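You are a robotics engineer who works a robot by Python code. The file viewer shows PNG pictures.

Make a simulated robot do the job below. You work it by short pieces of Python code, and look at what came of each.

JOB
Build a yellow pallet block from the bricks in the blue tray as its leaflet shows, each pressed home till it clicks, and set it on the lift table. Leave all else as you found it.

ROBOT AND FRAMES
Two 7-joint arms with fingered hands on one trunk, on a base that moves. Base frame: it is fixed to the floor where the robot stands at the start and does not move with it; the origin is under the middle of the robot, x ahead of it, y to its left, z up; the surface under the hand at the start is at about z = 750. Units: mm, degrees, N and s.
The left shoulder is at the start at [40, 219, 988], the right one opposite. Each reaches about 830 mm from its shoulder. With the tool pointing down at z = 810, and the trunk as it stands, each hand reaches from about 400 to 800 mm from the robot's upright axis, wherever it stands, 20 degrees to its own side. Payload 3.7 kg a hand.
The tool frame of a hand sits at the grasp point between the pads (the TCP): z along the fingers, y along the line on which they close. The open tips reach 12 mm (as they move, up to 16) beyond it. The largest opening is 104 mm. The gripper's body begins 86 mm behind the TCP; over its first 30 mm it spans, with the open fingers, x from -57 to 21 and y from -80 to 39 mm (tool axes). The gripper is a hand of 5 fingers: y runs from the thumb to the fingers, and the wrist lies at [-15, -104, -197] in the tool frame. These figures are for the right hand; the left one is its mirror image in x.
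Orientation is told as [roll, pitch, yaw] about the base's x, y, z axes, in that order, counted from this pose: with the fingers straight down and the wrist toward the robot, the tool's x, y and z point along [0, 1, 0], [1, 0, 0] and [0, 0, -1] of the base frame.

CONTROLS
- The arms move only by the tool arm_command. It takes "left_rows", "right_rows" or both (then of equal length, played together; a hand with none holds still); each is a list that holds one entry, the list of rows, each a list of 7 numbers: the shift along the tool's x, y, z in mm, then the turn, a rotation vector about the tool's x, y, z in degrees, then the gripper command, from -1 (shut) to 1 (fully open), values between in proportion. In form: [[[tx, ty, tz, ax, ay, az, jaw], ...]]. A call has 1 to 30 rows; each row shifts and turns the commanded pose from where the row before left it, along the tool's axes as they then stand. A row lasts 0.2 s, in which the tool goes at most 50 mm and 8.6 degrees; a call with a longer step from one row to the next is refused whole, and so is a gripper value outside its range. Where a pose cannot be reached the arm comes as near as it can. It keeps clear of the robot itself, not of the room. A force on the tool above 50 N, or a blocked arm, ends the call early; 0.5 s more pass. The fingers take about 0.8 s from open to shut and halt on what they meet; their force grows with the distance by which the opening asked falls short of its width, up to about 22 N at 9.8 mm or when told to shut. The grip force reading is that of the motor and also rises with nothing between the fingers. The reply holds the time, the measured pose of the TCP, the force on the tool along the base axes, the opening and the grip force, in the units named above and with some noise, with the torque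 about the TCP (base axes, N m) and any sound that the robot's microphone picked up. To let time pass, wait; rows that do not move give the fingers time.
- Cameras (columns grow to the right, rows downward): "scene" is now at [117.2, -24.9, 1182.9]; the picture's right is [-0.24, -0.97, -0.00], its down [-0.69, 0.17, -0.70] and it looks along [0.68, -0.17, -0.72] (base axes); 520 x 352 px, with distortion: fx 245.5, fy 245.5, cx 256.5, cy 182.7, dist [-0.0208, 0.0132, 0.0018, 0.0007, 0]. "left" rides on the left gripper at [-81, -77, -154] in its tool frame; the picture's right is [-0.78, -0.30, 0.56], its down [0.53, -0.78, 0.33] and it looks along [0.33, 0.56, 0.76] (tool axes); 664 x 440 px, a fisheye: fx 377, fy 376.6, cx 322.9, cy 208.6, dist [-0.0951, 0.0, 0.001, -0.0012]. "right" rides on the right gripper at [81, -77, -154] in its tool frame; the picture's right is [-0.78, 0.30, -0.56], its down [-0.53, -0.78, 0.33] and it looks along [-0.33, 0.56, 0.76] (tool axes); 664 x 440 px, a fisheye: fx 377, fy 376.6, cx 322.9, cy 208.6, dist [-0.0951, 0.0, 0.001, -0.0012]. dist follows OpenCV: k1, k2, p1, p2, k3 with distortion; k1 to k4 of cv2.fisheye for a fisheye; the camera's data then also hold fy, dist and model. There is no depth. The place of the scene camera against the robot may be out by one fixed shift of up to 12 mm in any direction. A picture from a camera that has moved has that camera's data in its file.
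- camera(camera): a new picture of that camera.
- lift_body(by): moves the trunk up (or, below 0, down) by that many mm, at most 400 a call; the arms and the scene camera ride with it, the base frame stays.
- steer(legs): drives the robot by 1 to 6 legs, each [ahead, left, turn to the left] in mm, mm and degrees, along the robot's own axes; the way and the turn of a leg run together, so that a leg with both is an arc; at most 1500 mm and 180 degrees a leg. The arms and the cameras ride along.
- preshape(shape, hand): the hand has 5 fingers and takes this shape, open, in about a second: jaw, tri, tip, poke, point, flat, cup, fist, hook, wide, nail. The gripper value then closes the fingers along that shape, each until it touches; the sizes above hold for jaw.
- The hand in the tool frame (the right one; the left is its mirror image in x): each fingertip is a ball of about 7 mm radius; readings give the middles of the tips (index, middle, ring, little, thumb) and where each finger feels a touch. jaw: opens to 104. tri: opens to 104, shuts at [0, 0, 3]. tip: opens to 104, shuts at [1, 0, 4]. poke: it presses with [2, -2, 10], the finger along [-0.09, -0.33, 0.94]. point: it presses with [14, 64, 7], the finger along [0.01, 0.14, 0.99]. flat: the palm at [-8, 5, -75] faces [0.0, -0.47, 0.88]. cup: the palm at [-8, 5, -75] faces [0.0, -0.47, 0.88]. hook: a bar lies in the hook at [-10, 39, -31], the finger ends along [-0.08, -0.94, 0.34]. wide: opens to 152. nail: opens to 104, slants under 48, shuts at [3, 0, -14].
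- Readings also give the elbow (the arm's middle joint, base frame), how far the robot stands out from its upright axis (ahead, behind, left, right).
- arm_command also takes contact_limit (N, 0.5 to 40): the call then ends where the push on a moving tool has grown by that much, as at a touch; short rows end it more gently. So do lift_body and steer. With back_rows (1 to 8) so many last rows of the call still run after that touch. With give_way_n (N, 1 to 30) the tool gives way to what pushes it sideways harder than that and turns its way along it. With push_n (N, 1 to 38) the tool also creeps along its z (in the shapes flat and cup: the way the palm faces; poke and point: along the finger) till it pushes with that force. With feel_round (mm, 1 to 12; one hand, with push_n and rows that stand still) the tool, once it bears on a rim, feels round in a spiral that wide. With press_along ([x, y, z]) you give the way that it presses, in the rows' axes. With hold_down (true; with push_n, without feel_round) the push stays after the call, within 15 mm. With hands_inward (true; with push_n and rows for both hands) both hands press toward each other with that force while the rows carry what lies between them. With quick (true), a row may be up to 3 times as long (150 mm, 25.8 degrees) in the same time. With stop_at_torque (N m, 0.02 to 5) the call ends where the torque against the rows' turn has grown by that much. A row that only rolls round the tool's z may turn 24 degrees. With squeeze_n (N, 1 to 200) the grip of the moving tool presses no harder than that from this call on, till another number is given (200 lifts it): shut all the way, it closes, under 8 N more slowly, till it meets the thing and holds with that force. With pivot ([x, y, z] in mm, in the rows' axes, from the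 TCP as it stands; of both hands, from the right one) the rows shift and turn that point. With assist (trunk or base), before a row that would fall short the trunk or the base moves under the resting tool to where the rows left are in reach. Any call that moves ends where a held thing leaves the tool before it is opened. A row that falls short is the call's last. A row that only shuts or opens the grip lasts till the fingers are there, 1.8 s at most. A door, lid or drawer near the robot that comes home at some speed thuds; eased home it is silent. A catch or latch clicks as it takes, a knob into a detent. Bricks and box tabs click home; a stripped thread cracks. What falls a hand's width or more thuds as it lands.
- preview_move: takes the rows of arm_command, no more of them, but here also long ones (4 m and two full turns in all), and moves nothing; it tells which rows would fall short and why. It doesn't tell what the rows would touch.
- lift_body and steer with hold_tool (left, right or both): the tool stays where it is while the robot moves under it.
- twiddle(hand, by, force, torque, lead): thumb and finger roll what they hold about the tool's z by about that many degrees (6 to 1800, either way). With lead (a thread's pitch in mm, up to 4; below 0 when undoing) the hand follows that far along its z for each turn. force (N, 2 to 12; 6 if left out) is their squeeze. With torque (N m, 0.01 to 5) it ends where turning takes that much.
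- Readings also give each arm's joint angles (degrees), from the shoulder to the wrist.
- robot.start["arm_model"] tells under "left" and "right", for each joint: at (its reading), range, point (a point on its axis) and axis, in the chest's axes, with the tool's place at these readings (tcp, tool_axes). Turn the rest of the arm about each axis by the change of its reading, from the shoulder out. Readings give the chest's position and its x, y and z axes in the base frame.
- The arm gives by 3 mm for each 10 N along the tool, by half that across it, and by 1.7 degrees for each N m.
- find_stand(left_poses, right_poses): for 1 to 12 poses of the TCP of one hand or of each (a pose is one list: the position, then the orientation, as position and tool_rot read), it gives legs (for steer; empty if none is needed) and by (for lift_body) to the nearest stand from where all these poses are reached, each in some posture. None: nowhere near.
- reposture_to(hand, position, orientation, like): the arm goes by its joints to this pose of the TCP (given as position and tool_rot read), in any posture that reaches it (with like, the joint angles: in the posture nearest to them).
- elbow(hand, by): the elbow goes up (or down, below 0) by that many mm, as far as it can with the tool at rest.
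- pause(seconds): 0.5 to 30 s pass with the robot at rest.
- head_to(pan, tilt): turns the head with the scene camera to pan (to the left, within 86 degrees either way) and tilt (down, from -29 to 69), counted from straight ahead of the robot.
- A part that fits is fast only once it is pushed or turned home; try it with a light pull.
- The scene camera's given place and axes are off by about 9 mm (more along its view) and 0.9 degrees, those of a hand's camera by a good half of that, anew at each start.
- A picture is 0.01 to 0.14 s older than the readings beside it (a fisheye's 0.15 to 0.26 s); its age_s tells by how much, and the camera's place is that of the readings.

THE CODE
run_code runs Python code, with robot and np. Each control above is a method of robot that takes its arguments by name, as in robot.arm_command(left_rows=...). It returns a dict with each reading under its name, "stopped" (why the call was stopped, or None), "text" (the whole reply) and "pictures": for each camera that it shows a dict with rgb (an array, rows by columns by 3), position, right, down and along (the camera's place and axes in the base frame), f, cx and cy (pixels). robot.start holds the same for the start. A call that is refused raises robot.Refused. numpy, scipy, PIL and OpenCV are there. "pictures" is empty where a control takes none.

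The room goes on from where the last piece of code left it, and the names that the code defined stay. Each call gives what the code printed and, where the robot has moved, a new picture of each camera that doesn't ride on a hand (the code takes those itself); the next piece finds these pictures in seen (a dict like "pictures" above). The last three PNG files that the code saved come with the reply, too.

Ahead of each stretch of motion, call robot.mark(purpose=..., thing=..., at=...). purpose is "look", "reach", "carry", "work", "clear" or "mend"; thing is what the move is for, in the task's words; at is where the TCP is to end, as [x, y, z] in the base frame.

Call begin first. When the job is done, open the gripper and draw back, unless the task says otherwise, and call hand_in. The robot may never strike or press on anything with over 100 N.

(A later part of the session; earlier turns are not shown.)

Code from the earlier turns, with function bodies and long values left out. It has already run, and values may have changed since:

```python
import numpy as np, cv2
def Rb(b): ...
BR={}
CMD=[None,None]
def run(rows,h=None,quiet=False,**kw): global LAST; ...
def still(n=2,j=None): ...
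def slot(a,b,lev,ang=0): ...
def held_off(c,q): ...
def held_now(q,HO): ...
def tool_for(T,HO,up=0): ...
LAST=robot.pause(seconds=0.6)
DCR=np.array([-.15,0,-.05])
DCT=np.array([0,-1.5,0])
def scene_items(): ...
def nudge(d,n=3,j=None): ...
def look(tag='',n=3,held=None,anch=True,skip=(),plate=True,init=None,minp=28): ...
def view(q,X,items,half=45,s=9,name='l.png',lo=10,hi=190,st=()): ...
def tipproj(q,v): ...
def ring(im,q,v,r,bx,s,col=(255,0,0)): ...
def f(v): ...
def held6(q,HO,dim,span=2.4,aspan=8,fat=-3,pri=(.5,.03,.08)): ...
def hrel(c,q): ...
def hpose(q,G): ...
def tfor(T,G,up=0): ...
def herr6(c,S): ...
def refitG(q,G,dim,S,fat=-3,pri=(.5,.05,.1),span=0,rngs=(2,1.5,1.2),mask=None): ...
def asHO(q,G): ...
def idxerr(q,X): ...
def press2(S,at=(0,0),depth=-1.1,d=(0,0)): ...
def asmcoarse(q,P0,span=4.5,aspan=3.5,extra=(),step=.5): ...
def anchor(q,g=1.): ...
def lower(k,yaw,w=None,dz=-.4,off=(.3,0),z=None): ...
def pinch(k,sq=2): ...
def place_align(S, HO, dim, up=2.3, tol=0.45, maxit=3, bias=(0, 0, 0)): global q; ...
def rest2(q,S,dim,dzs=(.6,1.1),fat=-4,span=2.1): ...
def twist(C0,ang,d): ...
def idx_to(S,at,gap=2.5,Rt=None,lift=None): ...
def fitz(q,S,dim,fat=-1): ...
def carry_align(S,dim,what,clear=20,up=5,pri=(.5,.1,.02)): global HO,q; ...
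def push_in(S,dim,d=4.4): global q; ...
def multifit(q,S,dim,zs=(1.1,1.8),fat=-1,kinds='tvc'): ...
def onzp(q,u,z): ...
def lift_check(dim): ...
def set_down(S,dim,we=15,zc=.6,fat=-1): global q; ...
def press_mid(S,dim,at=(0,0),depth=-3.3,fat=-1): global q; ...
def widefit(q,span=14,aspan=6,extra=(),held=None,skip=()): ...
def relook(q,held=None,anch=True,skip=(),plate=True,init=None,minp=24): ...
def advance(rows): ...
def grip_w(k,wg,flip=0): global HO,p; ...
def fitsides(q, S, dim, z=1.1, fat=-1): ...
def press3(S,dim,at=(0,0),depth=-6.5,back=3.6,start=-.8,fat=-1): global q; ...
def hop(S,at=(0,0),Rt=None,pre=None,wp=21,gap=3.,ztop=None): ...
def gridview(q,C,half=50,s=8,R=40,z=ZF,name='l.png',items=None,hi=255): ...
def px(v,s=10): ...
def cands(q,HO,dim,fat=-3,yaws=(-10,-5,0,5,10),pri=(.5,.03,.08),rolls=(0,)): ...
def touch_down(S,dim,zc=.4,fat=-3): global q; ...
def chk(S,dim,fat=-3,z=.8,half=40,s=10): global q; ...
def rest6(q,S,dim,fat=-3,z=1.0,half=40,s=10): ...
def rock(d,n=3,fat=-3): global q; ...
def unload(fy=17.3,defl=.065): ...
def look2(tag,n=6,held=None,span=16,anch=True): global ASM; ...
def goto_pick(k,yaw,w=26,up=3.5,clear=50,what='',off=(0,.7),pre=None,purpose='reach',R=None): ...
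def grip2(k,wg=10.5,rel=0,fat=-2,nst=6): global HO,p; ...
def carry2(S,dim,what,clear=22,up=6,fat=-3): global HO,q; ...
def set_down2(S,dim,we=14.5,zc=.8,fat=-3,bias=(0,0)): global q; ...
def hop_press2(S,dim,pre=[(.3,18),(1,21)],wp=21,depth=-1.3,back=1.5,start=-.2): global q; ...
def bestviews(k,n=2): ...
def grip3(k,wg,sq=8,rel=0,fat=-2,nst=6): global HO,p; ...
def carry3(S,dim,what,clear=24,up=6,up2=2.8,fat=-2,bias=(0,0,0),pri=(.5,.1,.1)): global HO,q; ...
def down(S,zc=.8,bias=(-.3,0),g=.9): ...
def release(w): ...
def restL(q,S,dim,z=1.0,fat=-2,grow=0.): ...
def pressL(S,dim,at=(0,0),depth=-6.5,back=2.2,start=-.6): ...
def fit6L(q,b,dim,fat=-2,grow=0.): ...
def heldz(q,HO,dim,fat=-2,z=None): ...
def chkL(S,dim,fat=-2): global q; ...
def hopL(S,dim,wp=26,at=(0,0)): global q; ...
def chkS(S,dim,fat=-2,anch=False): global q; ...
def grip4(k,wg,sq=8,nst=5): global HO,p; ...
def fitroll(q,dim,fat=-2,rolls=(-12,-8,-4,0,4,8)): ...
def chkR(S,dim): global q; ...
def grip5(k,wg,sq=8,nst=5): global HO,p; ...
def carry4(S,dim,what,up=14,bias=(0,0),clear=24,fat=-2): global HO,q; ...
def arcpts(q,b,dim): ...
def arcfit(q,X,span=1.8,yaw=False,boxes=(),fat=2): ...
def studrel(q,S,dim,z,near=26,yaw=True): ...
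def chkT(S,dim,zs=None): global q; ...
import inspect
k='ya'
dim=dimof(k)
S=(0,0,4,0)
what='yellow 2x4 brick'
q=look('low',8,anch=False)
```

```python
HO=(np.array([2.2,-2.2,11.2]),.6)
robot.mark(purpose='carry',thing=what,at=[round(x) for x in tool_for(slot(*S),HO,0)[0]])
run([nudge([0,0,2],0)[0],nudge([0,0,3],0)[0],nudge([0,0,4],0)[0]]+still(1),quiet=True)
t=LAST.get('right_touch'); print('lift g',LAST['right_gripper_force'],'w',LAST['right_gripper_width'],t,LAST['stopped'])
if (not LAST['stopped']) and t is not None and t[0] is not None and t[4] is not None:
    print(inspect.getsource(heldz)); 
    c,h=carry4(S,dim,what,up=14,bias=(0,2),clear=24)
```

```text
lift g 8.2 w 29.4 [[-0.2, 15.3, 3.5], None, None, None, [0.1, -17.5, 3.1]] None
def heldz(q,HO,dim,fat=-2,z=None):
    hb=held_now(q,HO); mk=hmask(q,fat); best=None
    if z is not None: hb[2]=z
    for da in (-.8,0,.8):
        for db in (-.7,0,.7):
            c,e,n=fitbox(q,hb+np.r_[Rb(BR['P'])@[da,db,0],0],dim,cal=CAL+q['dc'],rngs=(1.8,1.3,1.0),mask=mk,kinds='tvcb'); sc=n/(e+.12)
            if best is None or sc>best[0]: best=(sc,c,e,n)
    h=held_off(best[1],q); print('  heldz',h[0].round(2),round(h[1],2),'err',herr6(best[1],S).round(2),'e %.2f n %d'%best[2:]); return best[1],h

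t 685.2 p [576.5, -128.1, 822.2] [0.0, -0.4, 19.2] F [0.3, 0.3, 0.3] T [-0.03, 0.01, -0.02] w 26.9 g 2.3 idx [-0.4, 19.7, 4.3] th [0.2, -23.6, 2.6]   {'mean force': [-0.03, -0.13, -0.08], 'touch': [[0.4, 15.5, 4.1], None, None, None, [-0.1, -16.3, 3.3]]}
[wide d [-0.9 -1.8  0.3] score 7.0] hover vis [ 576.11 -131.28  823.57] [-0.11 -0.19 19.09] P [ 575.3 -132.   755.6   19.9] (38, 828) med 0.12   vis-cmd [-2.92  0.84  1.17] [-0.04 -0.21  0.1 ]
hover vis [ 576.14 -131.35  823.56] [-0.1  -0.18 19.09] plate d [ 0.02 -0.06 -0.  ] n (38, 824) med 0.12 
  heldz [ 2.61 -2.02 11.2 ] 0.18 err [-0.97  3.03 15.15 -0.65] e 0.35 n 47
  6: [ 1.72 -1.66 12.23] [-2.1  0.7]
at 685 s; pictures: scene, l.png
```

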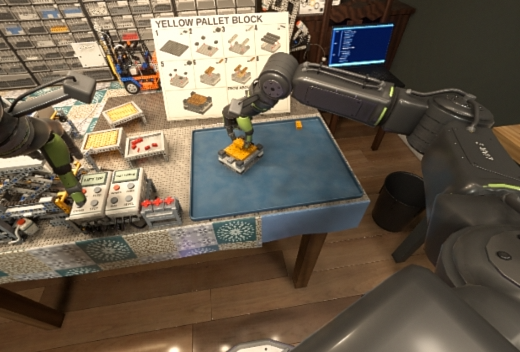

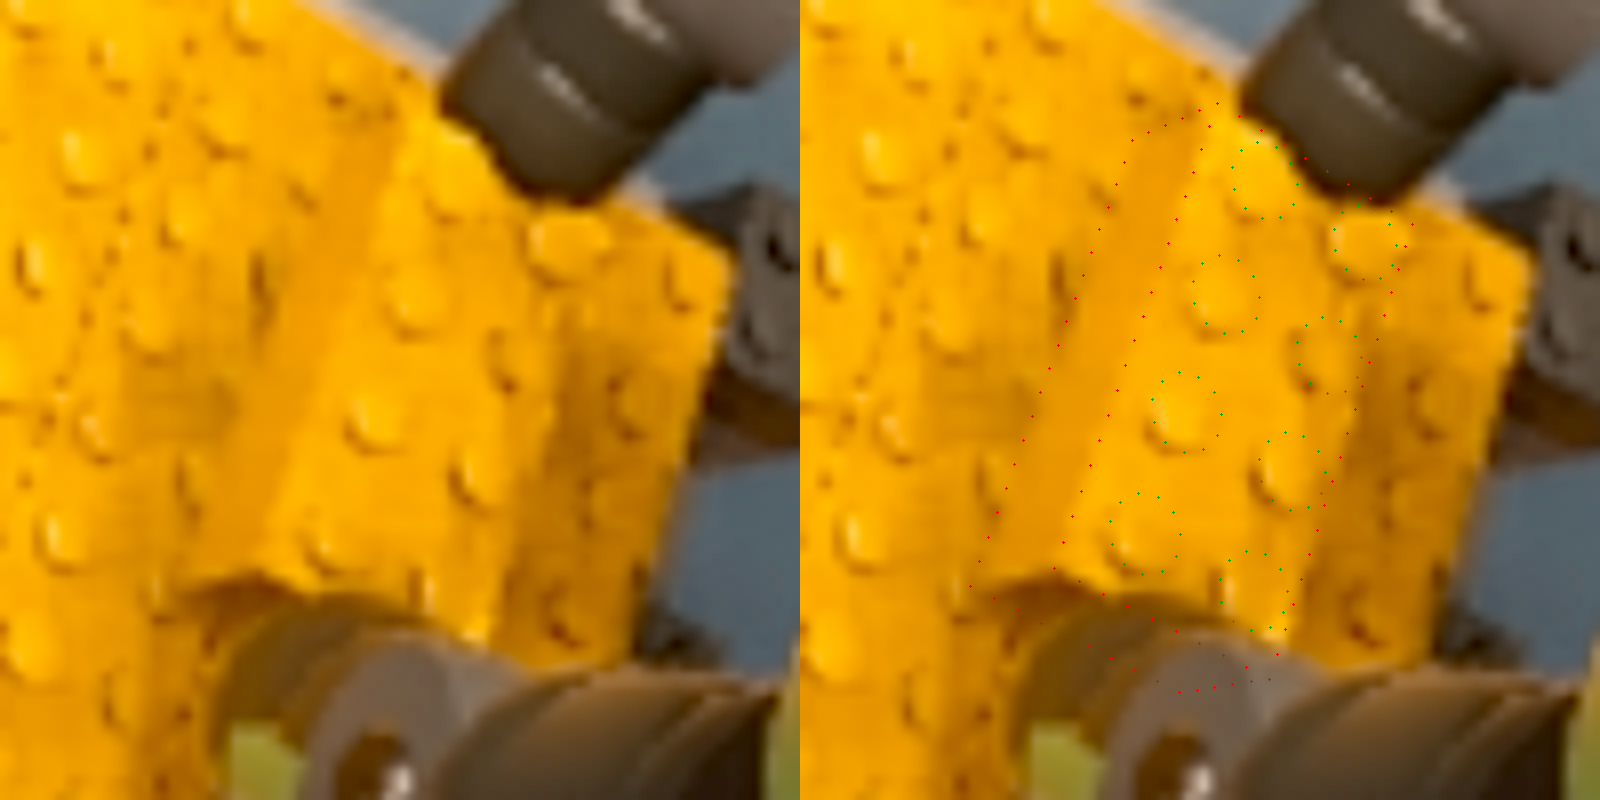

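```python
for z in (11.2,11.75,12.2):
    H0=(np.array([2.1,-1.2,z]),.6); hb=held_now(q,H0)
    rh=arcfit(q,arcpts(q,hb,dim),span=2.2,yaw=True,fat=-1)
    hb2=hb+np.r_[Rb(BR['P'])@[rh[1],rh[2],0],rh[3]]
    h=held_off(hb2,q); print(z,rh.round(2),h[0].round(2),round(h[1],2), herr6(hb2,S).round(2))
```

```text
11.2 [ 9.12 -0.9   0.5   0.5   7.  ] [ 2.59 -2.11 11.2 ] 1.1 [-1.06  3.   15.15  0.28]
11.75 [ 9.24 -0.6   0.2   0.5   7.  ] [ 2.29 -1.8  11.75] 1.1 [-0.76  2.7  14.6   0.28]
12.2 [ 9.35 -0.5  -0.1   0.5   7.  ] [ 1.99 -1.7  12.2 ] 1.1 [-0.66  2.4  14.15  0.28]
at 685 s; pictures: none, as the robot has not moved
```

```python
HO=(np.array([2.3,-1.6,11.7]),1.0)
down(S,zc=4.5,bias=(-.3,1.3),g=1.0)
e=chkT(S,dim)
```

```text
chk vis [ 576.48 -132.72  813.54] [-0.12 -0.24 19.09] plate d [ 0.17 -0.29 -0.03] n (38, 779) med 0.12 
F [0.08, -0.38, 0.26] hand err [-0.75  1.62  4.63  0.2 ] g 5.2 [[0.5, 13.8, 3.4], None, None, None, [0.0, -16.7, 2.9]] cmd-vis [ 0.4   0.   -0.13]
  studs: deck [ 8.42 -0.1   0.1   0.   23.  ] brick [ 9.56 -0.7   1.6   0.5   5.  ] -> err [-0.6   1.5   4.63  0.5 ]
at 687 s; pictures: scene, l.png
```

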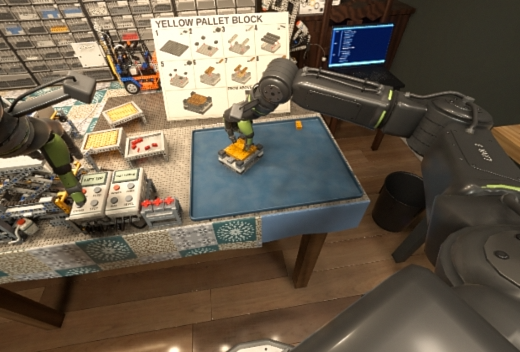

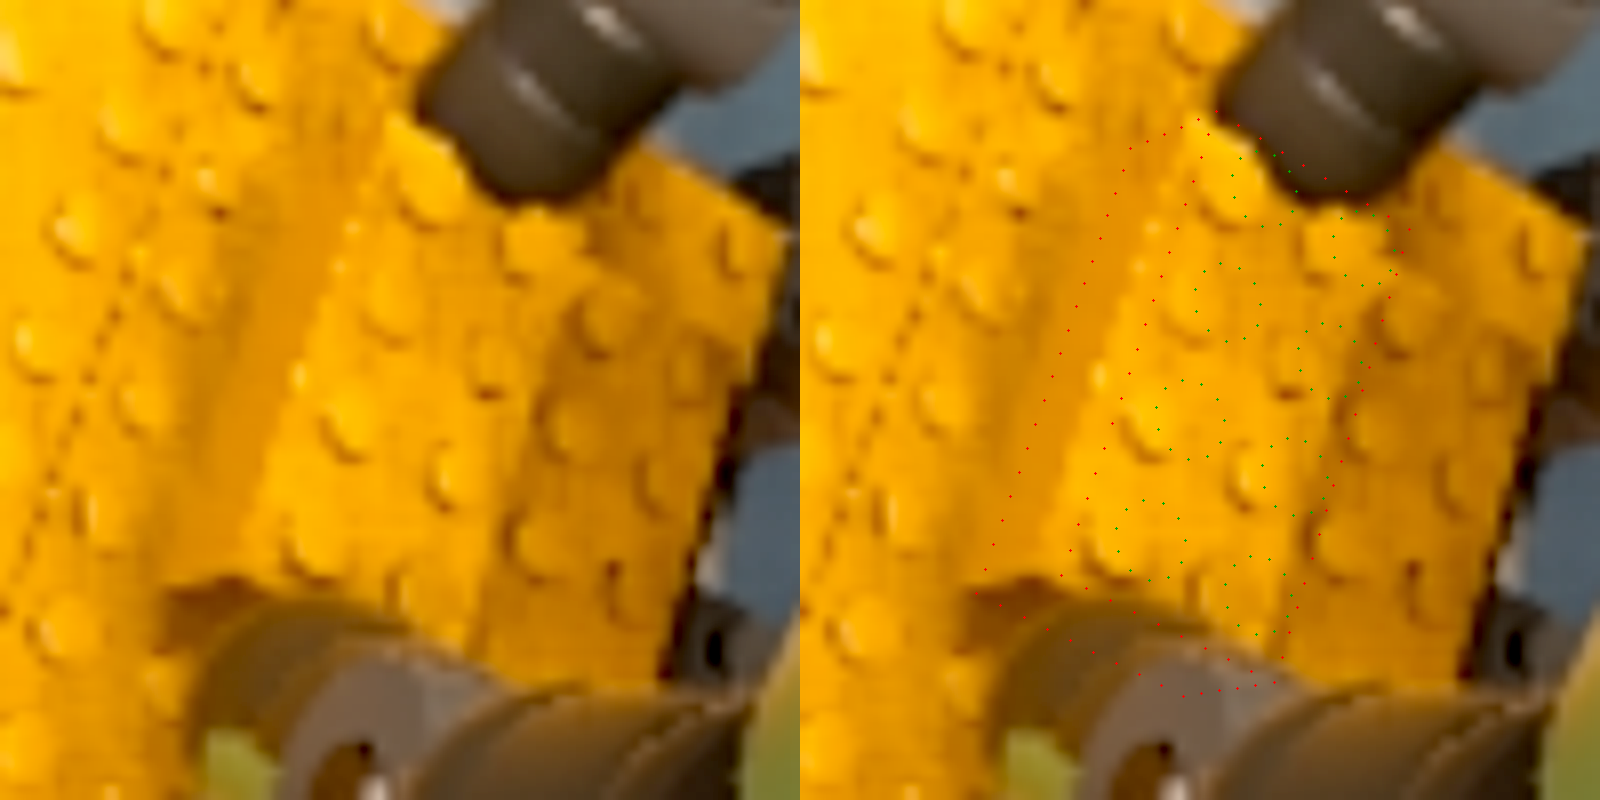

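```python
run(nudge(Rb(BR['P'])@np.array([.35,-1.5,0])+[0,0,-1.9],4),quiet=True)
e=chkT(S,dim)
```

```text
chk vis [ 575.97 -133.51  811.17] [-0.26 -0.25 19.12] plate d [-0.76  0.85 -0.03] n (39, 774) med 0.12 
F [-0.2, 0.32, 0.45] hand err [-1.08 -0.03  2.25  0.26] g 6.4 [[0.4, 15.2, 3.8], None, None, None, [0.3, -17.5, 2.7]] cmd-vis [ 1.5  -0.93  0.34]
  studs: deck [ 9.43 -0.1   0.2   0.   23.  ] brick [ 9.54 -1.    0.    0.5   6.  ] -> err [-0.9  -0.2   2.25  0.5 ]
at 688 s; pictures: scene, l.png
```

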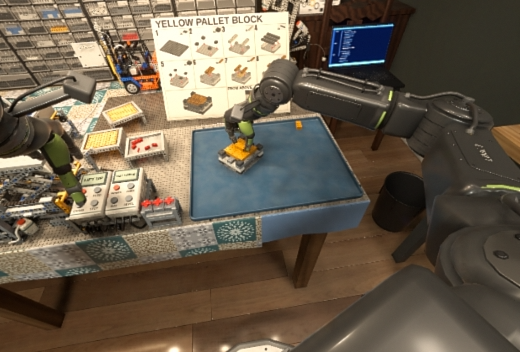

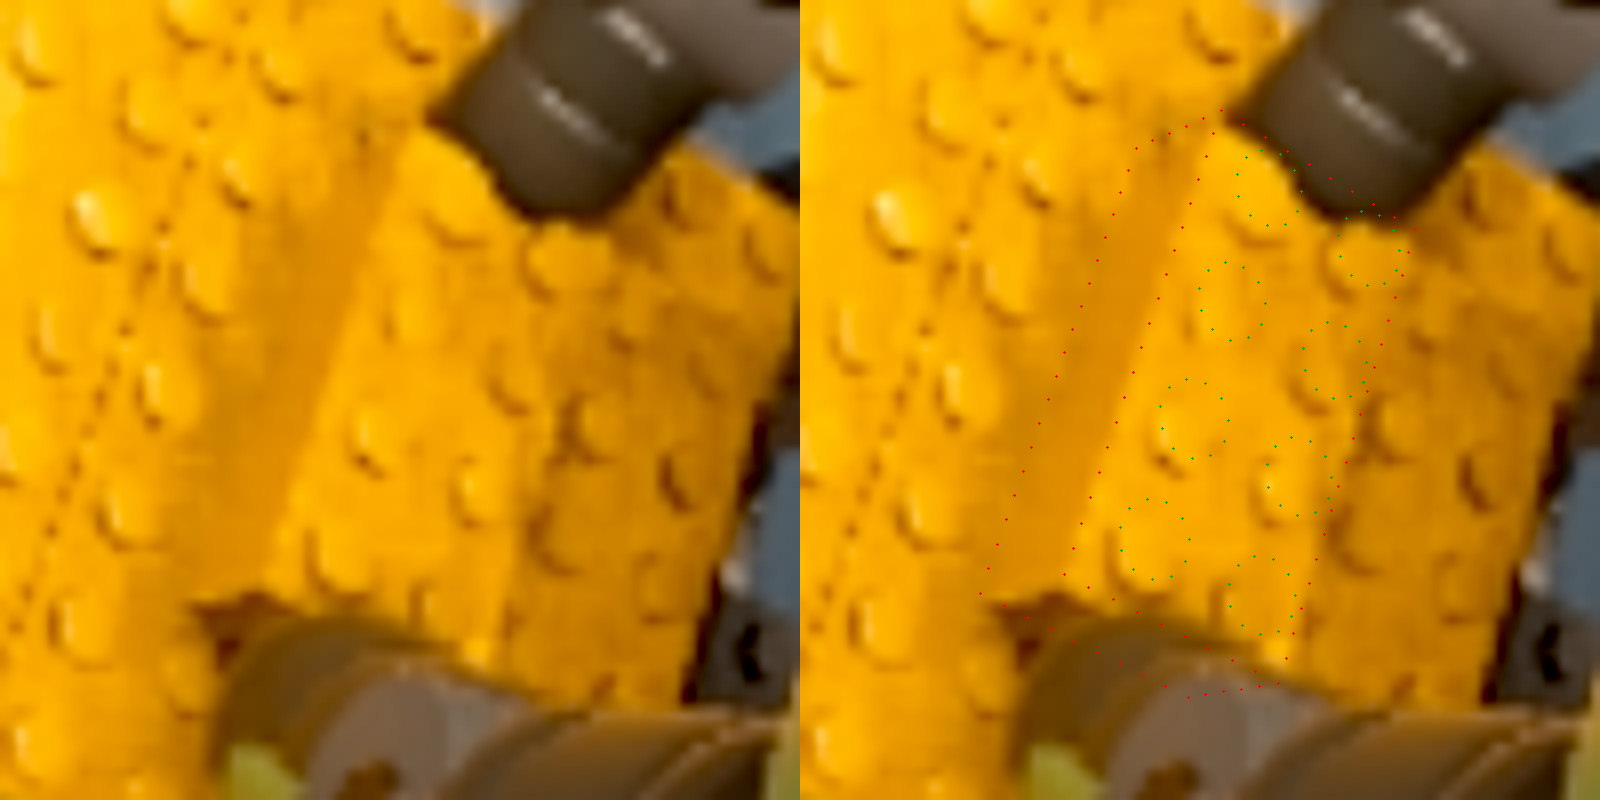

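```python
run(nudge(Rb(BR['P'])@np.array([.75,.1,0])+[0,0,0],3),quiet=True)
e=chkT(S,dim)
```

```text
chk vis [ 577.63 -133.13  811.41] [-0.16 -0.28 19.04] plate d [ 0.62 -0.58 -0.08] n (36, 791) med 0.11 
F [-0.01, 0.24, -0.31] hand err [0.24 0.54 2.5  0.26] g 6.0 [[-0.1, 14.8, 4.0], None, None, None, [0.0, -17.5, 2.7]] cmd-vis [ 0.56 -0.62  0.09]
  studs: deck [ 9.03 -0.1   0.1   0.   23.  ] brick [ 9.83  0.    0.4  -0.5   6.  ] -> err [ 0.1  0.3  2.5 -0.5]
at 689 s; pictures: scene, l.png
```

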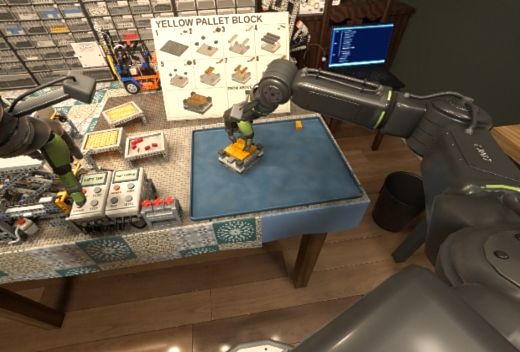

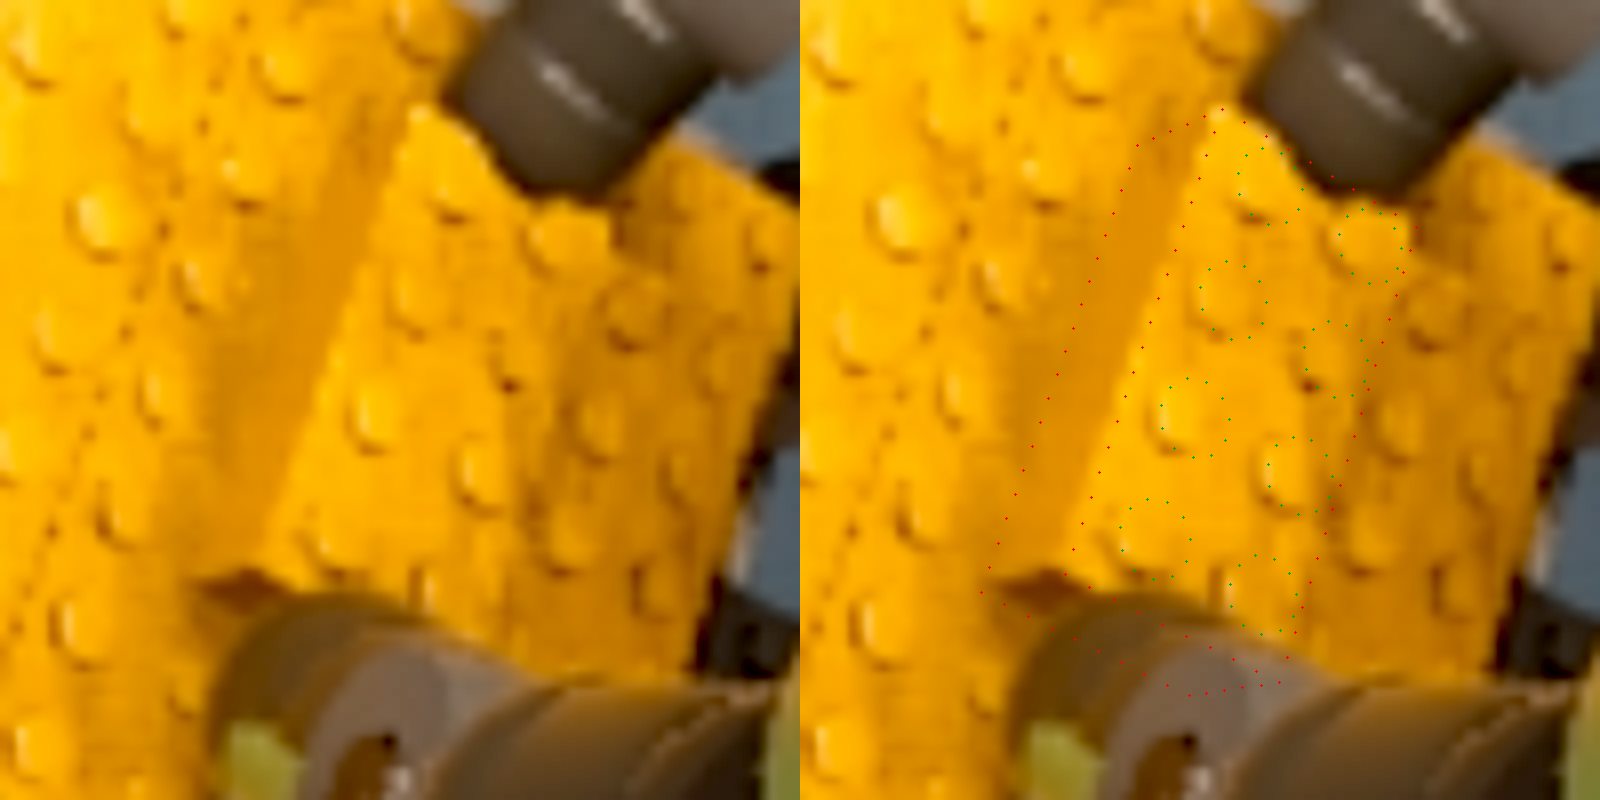

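```python
run(nudge(Rb(BR['P'])@np.array([-.3,-.25,0])+[0,0,-1.6],3),quiet=True)
e=chkT(S,dim,zs=(1.1,1.7))
```

```text
chk vis [ 578.08 -133.45  810.63] [-0.09 -0.25 19.04] plate d [ 0.36 -0.23 -0.03] n (36, 791) med 0.11 
F [-0.01, 0.0, 0.88] hand err [0.29 0.43 1.72 0.29] g 4.6 [[0.1, 13.5, 4.5], None, None, None, [-0.5, -17.2, 2.4]] cmd-vis [-0.06 -0.42 -0.72]
  studs: deck [ 8.8 -0.1  0.   0.  22. ] brick [ 9.39  0.8  -0.2   0.    7.  ] -> err [ 0.9 -0.2  1.1  0. ]
  studs: deck [ 8.8 -0.1  0.   0.  22. ] brick [9.97 0.5  0.1  0.   6.  ] -> err [0.6 0.1 1.7 0. ]
at 691 s; pictures: scene, l.png
```

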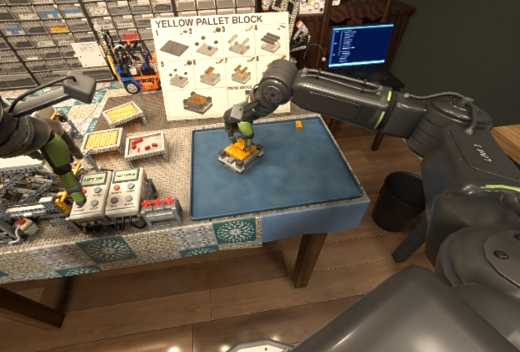

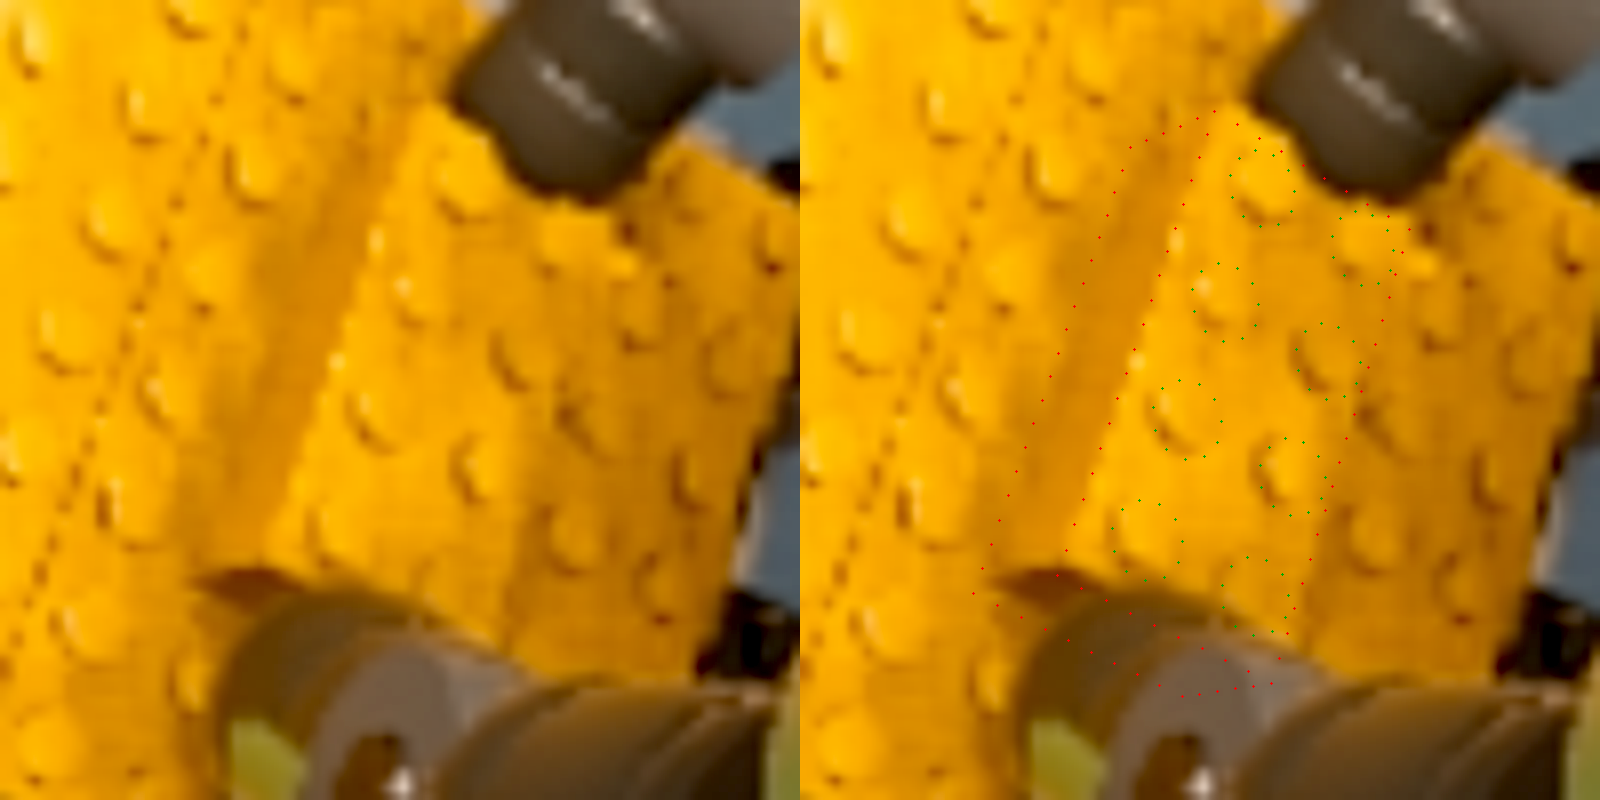

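```python
run(nudge(Rb(BR['P'])@np.array([-.7,-.1,0])+[0,0,-.2],3),quiet=True)
e=chkT(S,dim,zs=(1.1,1.7))
```

```text
chk vis [ 576.66 -133.43  809.92] [-0.21 -0.34 19.1 ] plate d [-0.33  0.26 -0.02] n (38, 768) med 0.14 
F [1.34, 0.58, 2.29] hand err [-0.81  0.55  1.    0.36] g 4.8 [[0.0, 15.5, 3.8], None, None, None, [0.4, -17.8, 3.2]] cmd-vis [ 0.57 -1.02 -0.21]
  studs: deck [ 9.93 -0.1   0.2   0.   22.  ] brick [ 8.48 -0.1  -0.2  -1.    7.  ] -> err [ 0.  -0.4  1.1 -1. ]
  studs: deck [ 9.93 -0.1   0.2   0.   22.  ] brick [ 9.08 -0.3   0.2  -0.5   6.  ] -> err [-0.2  0.   1.7 -0.5]
at 692 s; pictures: scene, l.png
```

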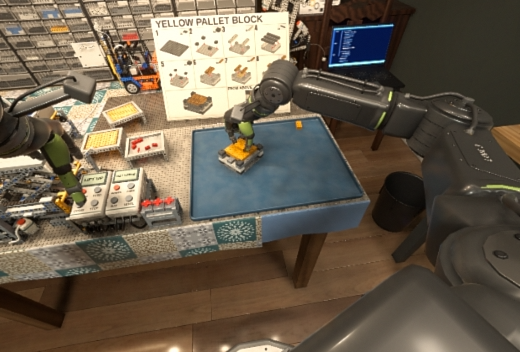

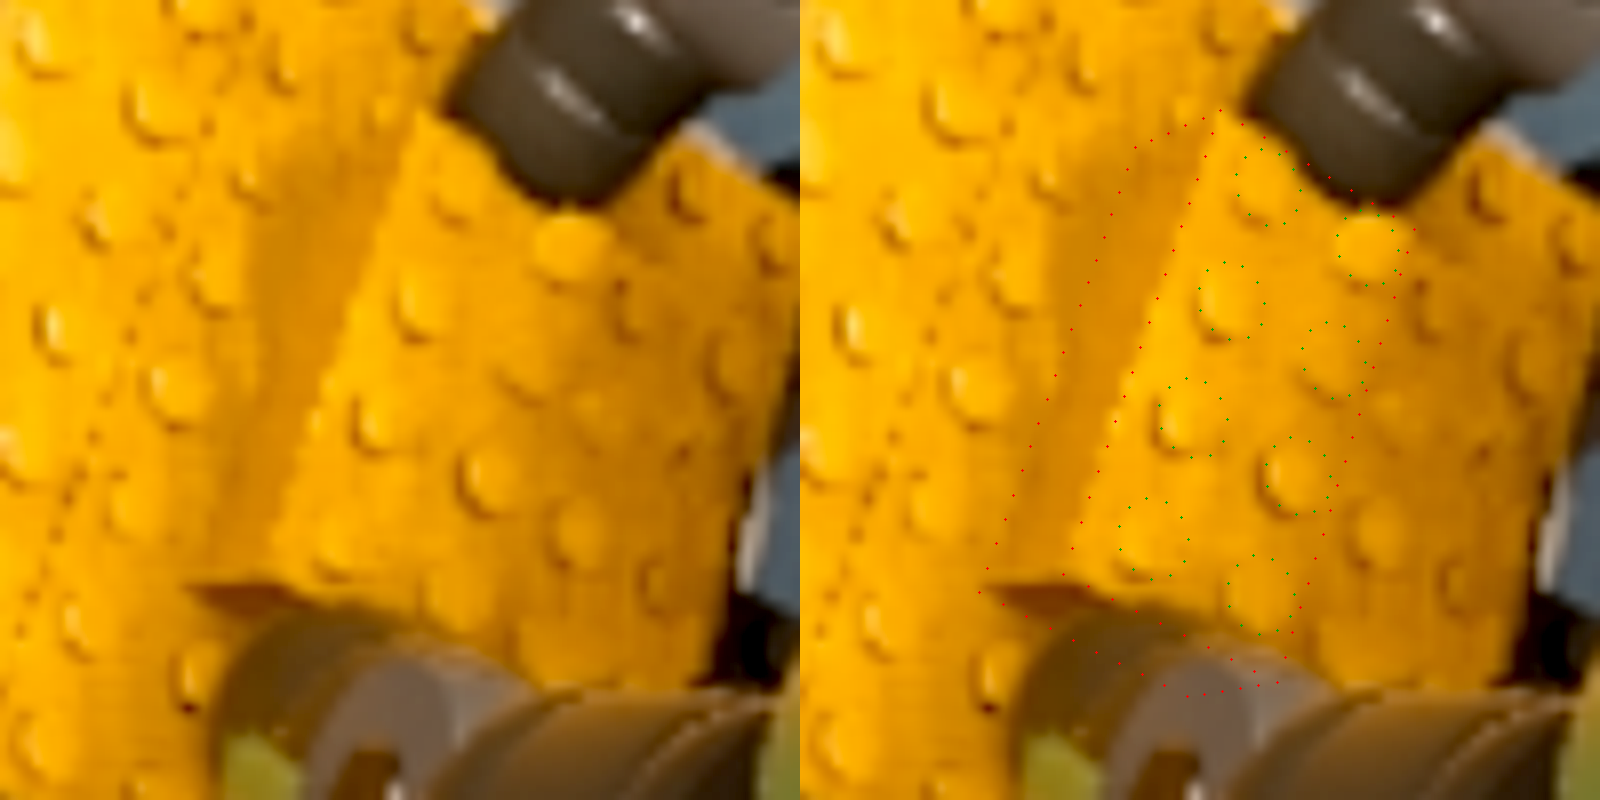

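```python
robot.mark(purpose='clear',thing=what,at=[round(x) for x in CMD[0]])
ok=release(50); print(ok)
if ok:
    e=hopL(S,dim); studrel(q,S,dim,1.7)
```

```text
released [ 0.5 31.9  3.7] [  0.  -33.5   2.7] [None, None, None, None, [-0.5, -35.2, 7.7]]
False
at 693 s; pictures: scene
```

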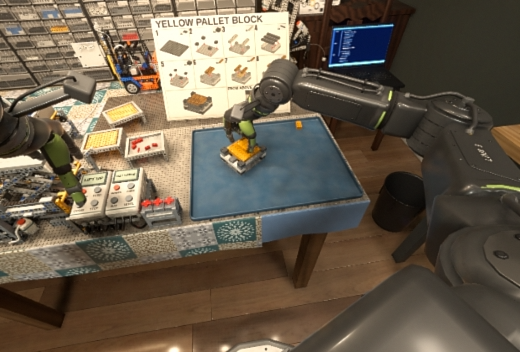

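```python
print(LAST['right_mean force'])
q=look2('rel',8,span=20); q=relook(q,anch=False); print(BR['P']); studrel(q,S,dim,1.7); T=slot(*S)+[0,0,1.7,0]; view(q,T,[(T,dim)]+scene_items(),130,3.05,lo=0,hi=255,st=[(T,dim)])
```

```text
[1.96, 0.28, 3.08]
[wide d [-3.8 -7.4 -3.9] score 5.2] rel vis [ 578.19 -135.17  810.61] [-0.18  0.05 19.07] P [ 570.9 -138.   755.6   14.9] (38, 522) med 0.18   vis-cmd [ 0.64 -0.98  0.9 ] [-0.15  0.16 -0.  ]
rel vis [ 593.85 -134.37  805.82] [-0.14  5.85 16.65] plate d [ 2.5  -1.42 -1.7 ] n (34, 480) med 0.17 
[ 573.41778937 -139.41457606  755.6          13.24308659]
  studs: deck [ 6.27  1.2   0.1   0.   29.  ] brick [ 8.62  1.1   0.2  -0.5   4.  ] -> err [-0.1  0.1  1.7 -0.5]
at 693 s; pictures: l.png
```

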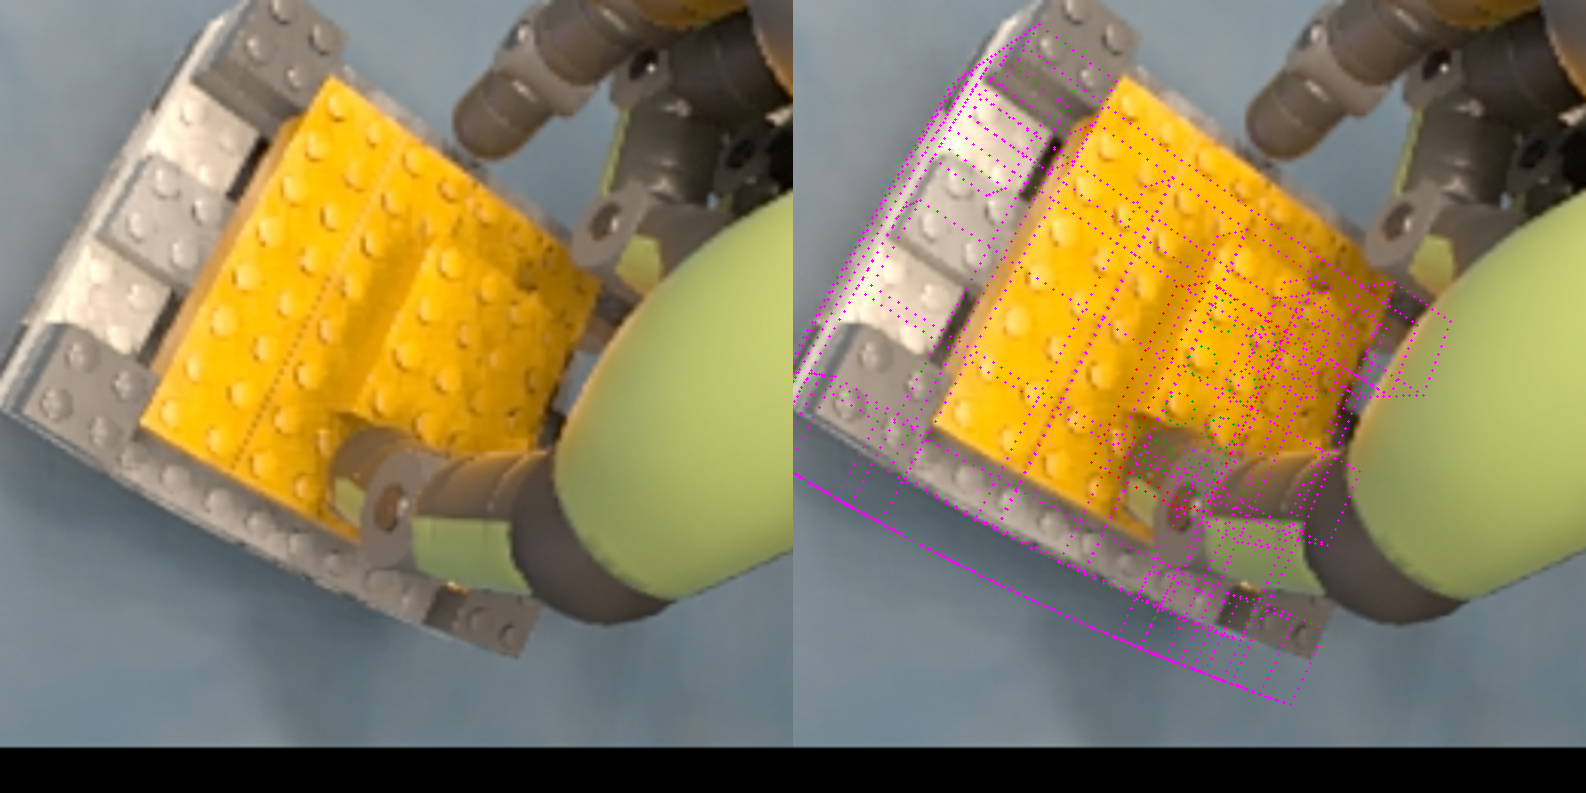

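```python
print(DCR,DCT)
robot.mark(purpose='mend',thing='yellow pallet block',at=[round(x) for x in CMD[0]+CMD[1]@np.array([0,5,-6])])
y=CMD[1][:,1]*[1,1,0]
run([nudge(y*1.3,0)[0],nudge(y*1.3+[0,0,.2],0)[0],nudge(y*1.2+[0,0,.5],0)[0],nudge(y*.8+[0,0,1.2],0)[0],nudge(y*.3+[0,0,3],0)[0]]+still(3))
BR['P']=np.array([571.,-138.,755.6,15.5])
q=look2('rel',8,span=20); print(BR['P']); studrel(q,S,dim,1.7); T=slot(*S)+[0,0,1.7,0]; view(q,T,[(T,dim)]+scene_items(),130,3.05,lo=0,hi=255,st=[(T,dim)])
```

```text
[-0.15  0.   -0.05] [ 0.  -1.5  0. ]
t 695.1 p [580.2, -128.1, 813.2] [0.0, -0.2, 19.3] F [-0.7, -0.8, -0.1] T [-0.01, -0.02, -0.04] w 51.6 g 0.1 idx [0.5, 31.9, 3.7] th [-0.2, -33.9, 4.8]   {'mean force': [0.17, 0.05, -0.06]}
[wide d [-0.4  0.5 -1.1] score 6.9] rel vis [ 579.91 -132.8   814.43] [-0.24 -0.06 19.2 ] P [ 569.6 -135.8  755.6   14.5] (33, 853) med 0.12   vis-cmd [-2.65  0.38 -0.72] [-0.05 -0.09  0.14]
[ 569.57806613 -135.82008744  755.6          14.48712675]
  studs: deck [ 8.8 -0.1  0.1  0.  26. ] brick [ 8.51 -0.2   0.    0.5   7.  ] -> err [-0.1 -0.1  1.7  0.5]
at 695 s; pictures: scene, l.png
```

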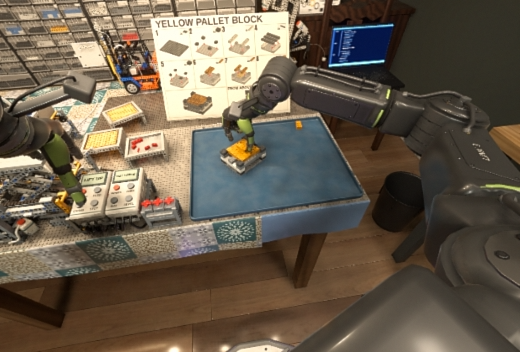

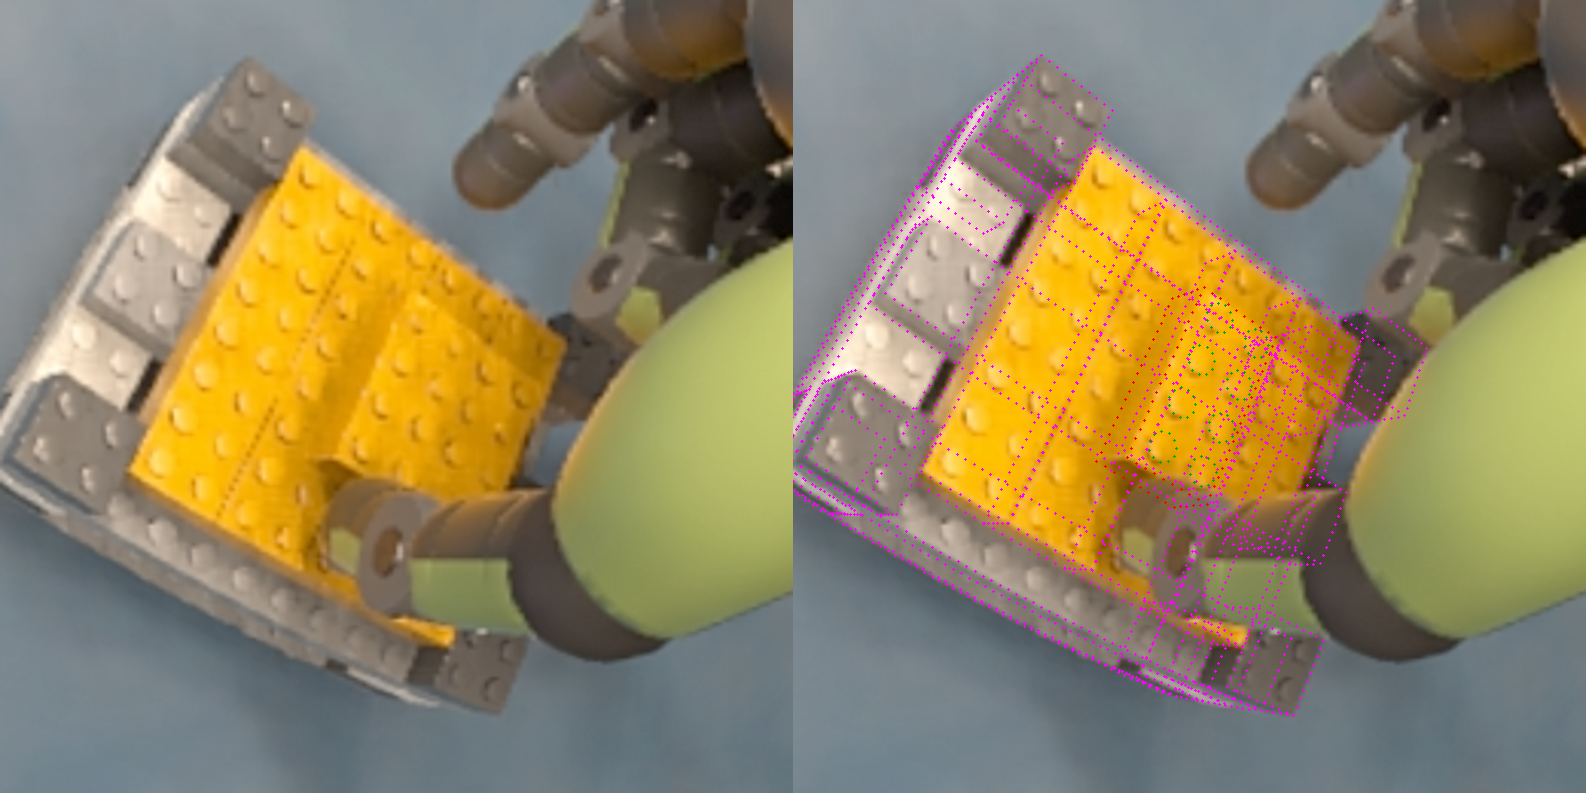

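```python
e=hopL(S,dim); studrel(q,S,dim,1.7)
```

```text
t 697.4 p [554.0, -140.6, 821.4] [0.0, -0.2, 19.3] F [0.0, -0.4, 0.5] T [0.0, -0.01, 0.01] w 23.1 g 0.2 idx [-0.4, 19.6, 4.7] th [0.2, -21.6, 3.4]   {'mean force': [-0.18, -0.12, -0.05]}
hop vis [ 552.83 -143.38  823.32] [-0.15 -0.07 19.15] plate d [ 0.46 -0.13 -0.1 ] n (52, 741) med 0.15   vis-cmd [ 0.37  1.09 -0.37] [ 0.08  0.   -0.03]
  multi [-0.18  0.1   1.7  -0.49] 0.16 51
idx [0.64 0.97 4.54] [-0.4 19.6  4.7]
  studs: deck [ 8.77  0.    0.    0.   24.  ] brick [ 7.33 -0.2  -0.2   0.5   6.  ] -> err [-0.2 -0.2  1.7  0.5]
at 697 s; pictures: scene, l.png
```

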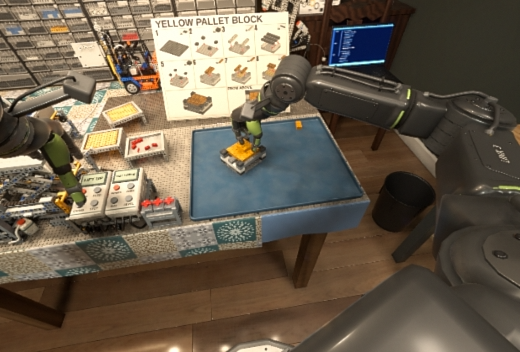

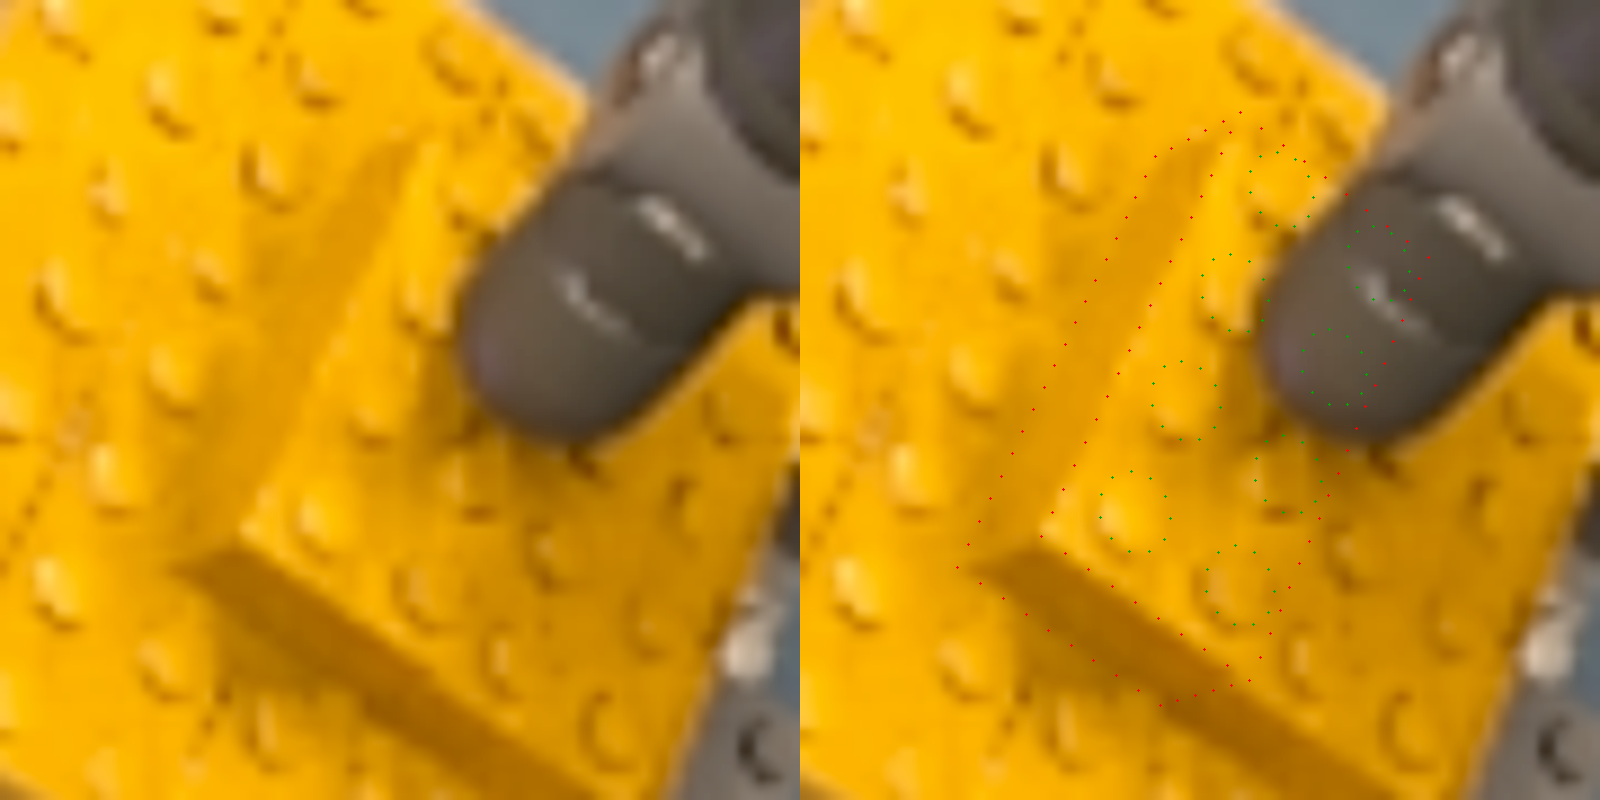

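```python
ok=pressL(S,dim,at=(0,-.6),depth=-9.5,back=4.3,start=-.8); print(ok)
```

```text
t 699.5 p [553.1, -141.1, 815.7] [0.1, -3.0, 19.1] F [0.3, -1.1, 29.4] T [0.24, -0.52, -0.02] w 23.5 g 0.1 idx [-0.1, 19.9, 3.8] th [0.2, -21.6, 3.4]  ['heard: click'] {'mean force': [0.44, -1.25, 28.42], 'touch': [[3.3, 19.7, 12.1], None, None, None, None]}
click True
pressed vis [ 551.89 -144.95  817.48] [-0.19 -2.71 19.17] plate d [-0.4  -0.02  0.12] n (52, 731) med 0.15 
  fitz z 0.07 tilt [-0.65 -0.38] e 0.20 53
  contact [ 0.49  0.65 -0.49]
True
at 700 s; pictures: scene, l.png
```

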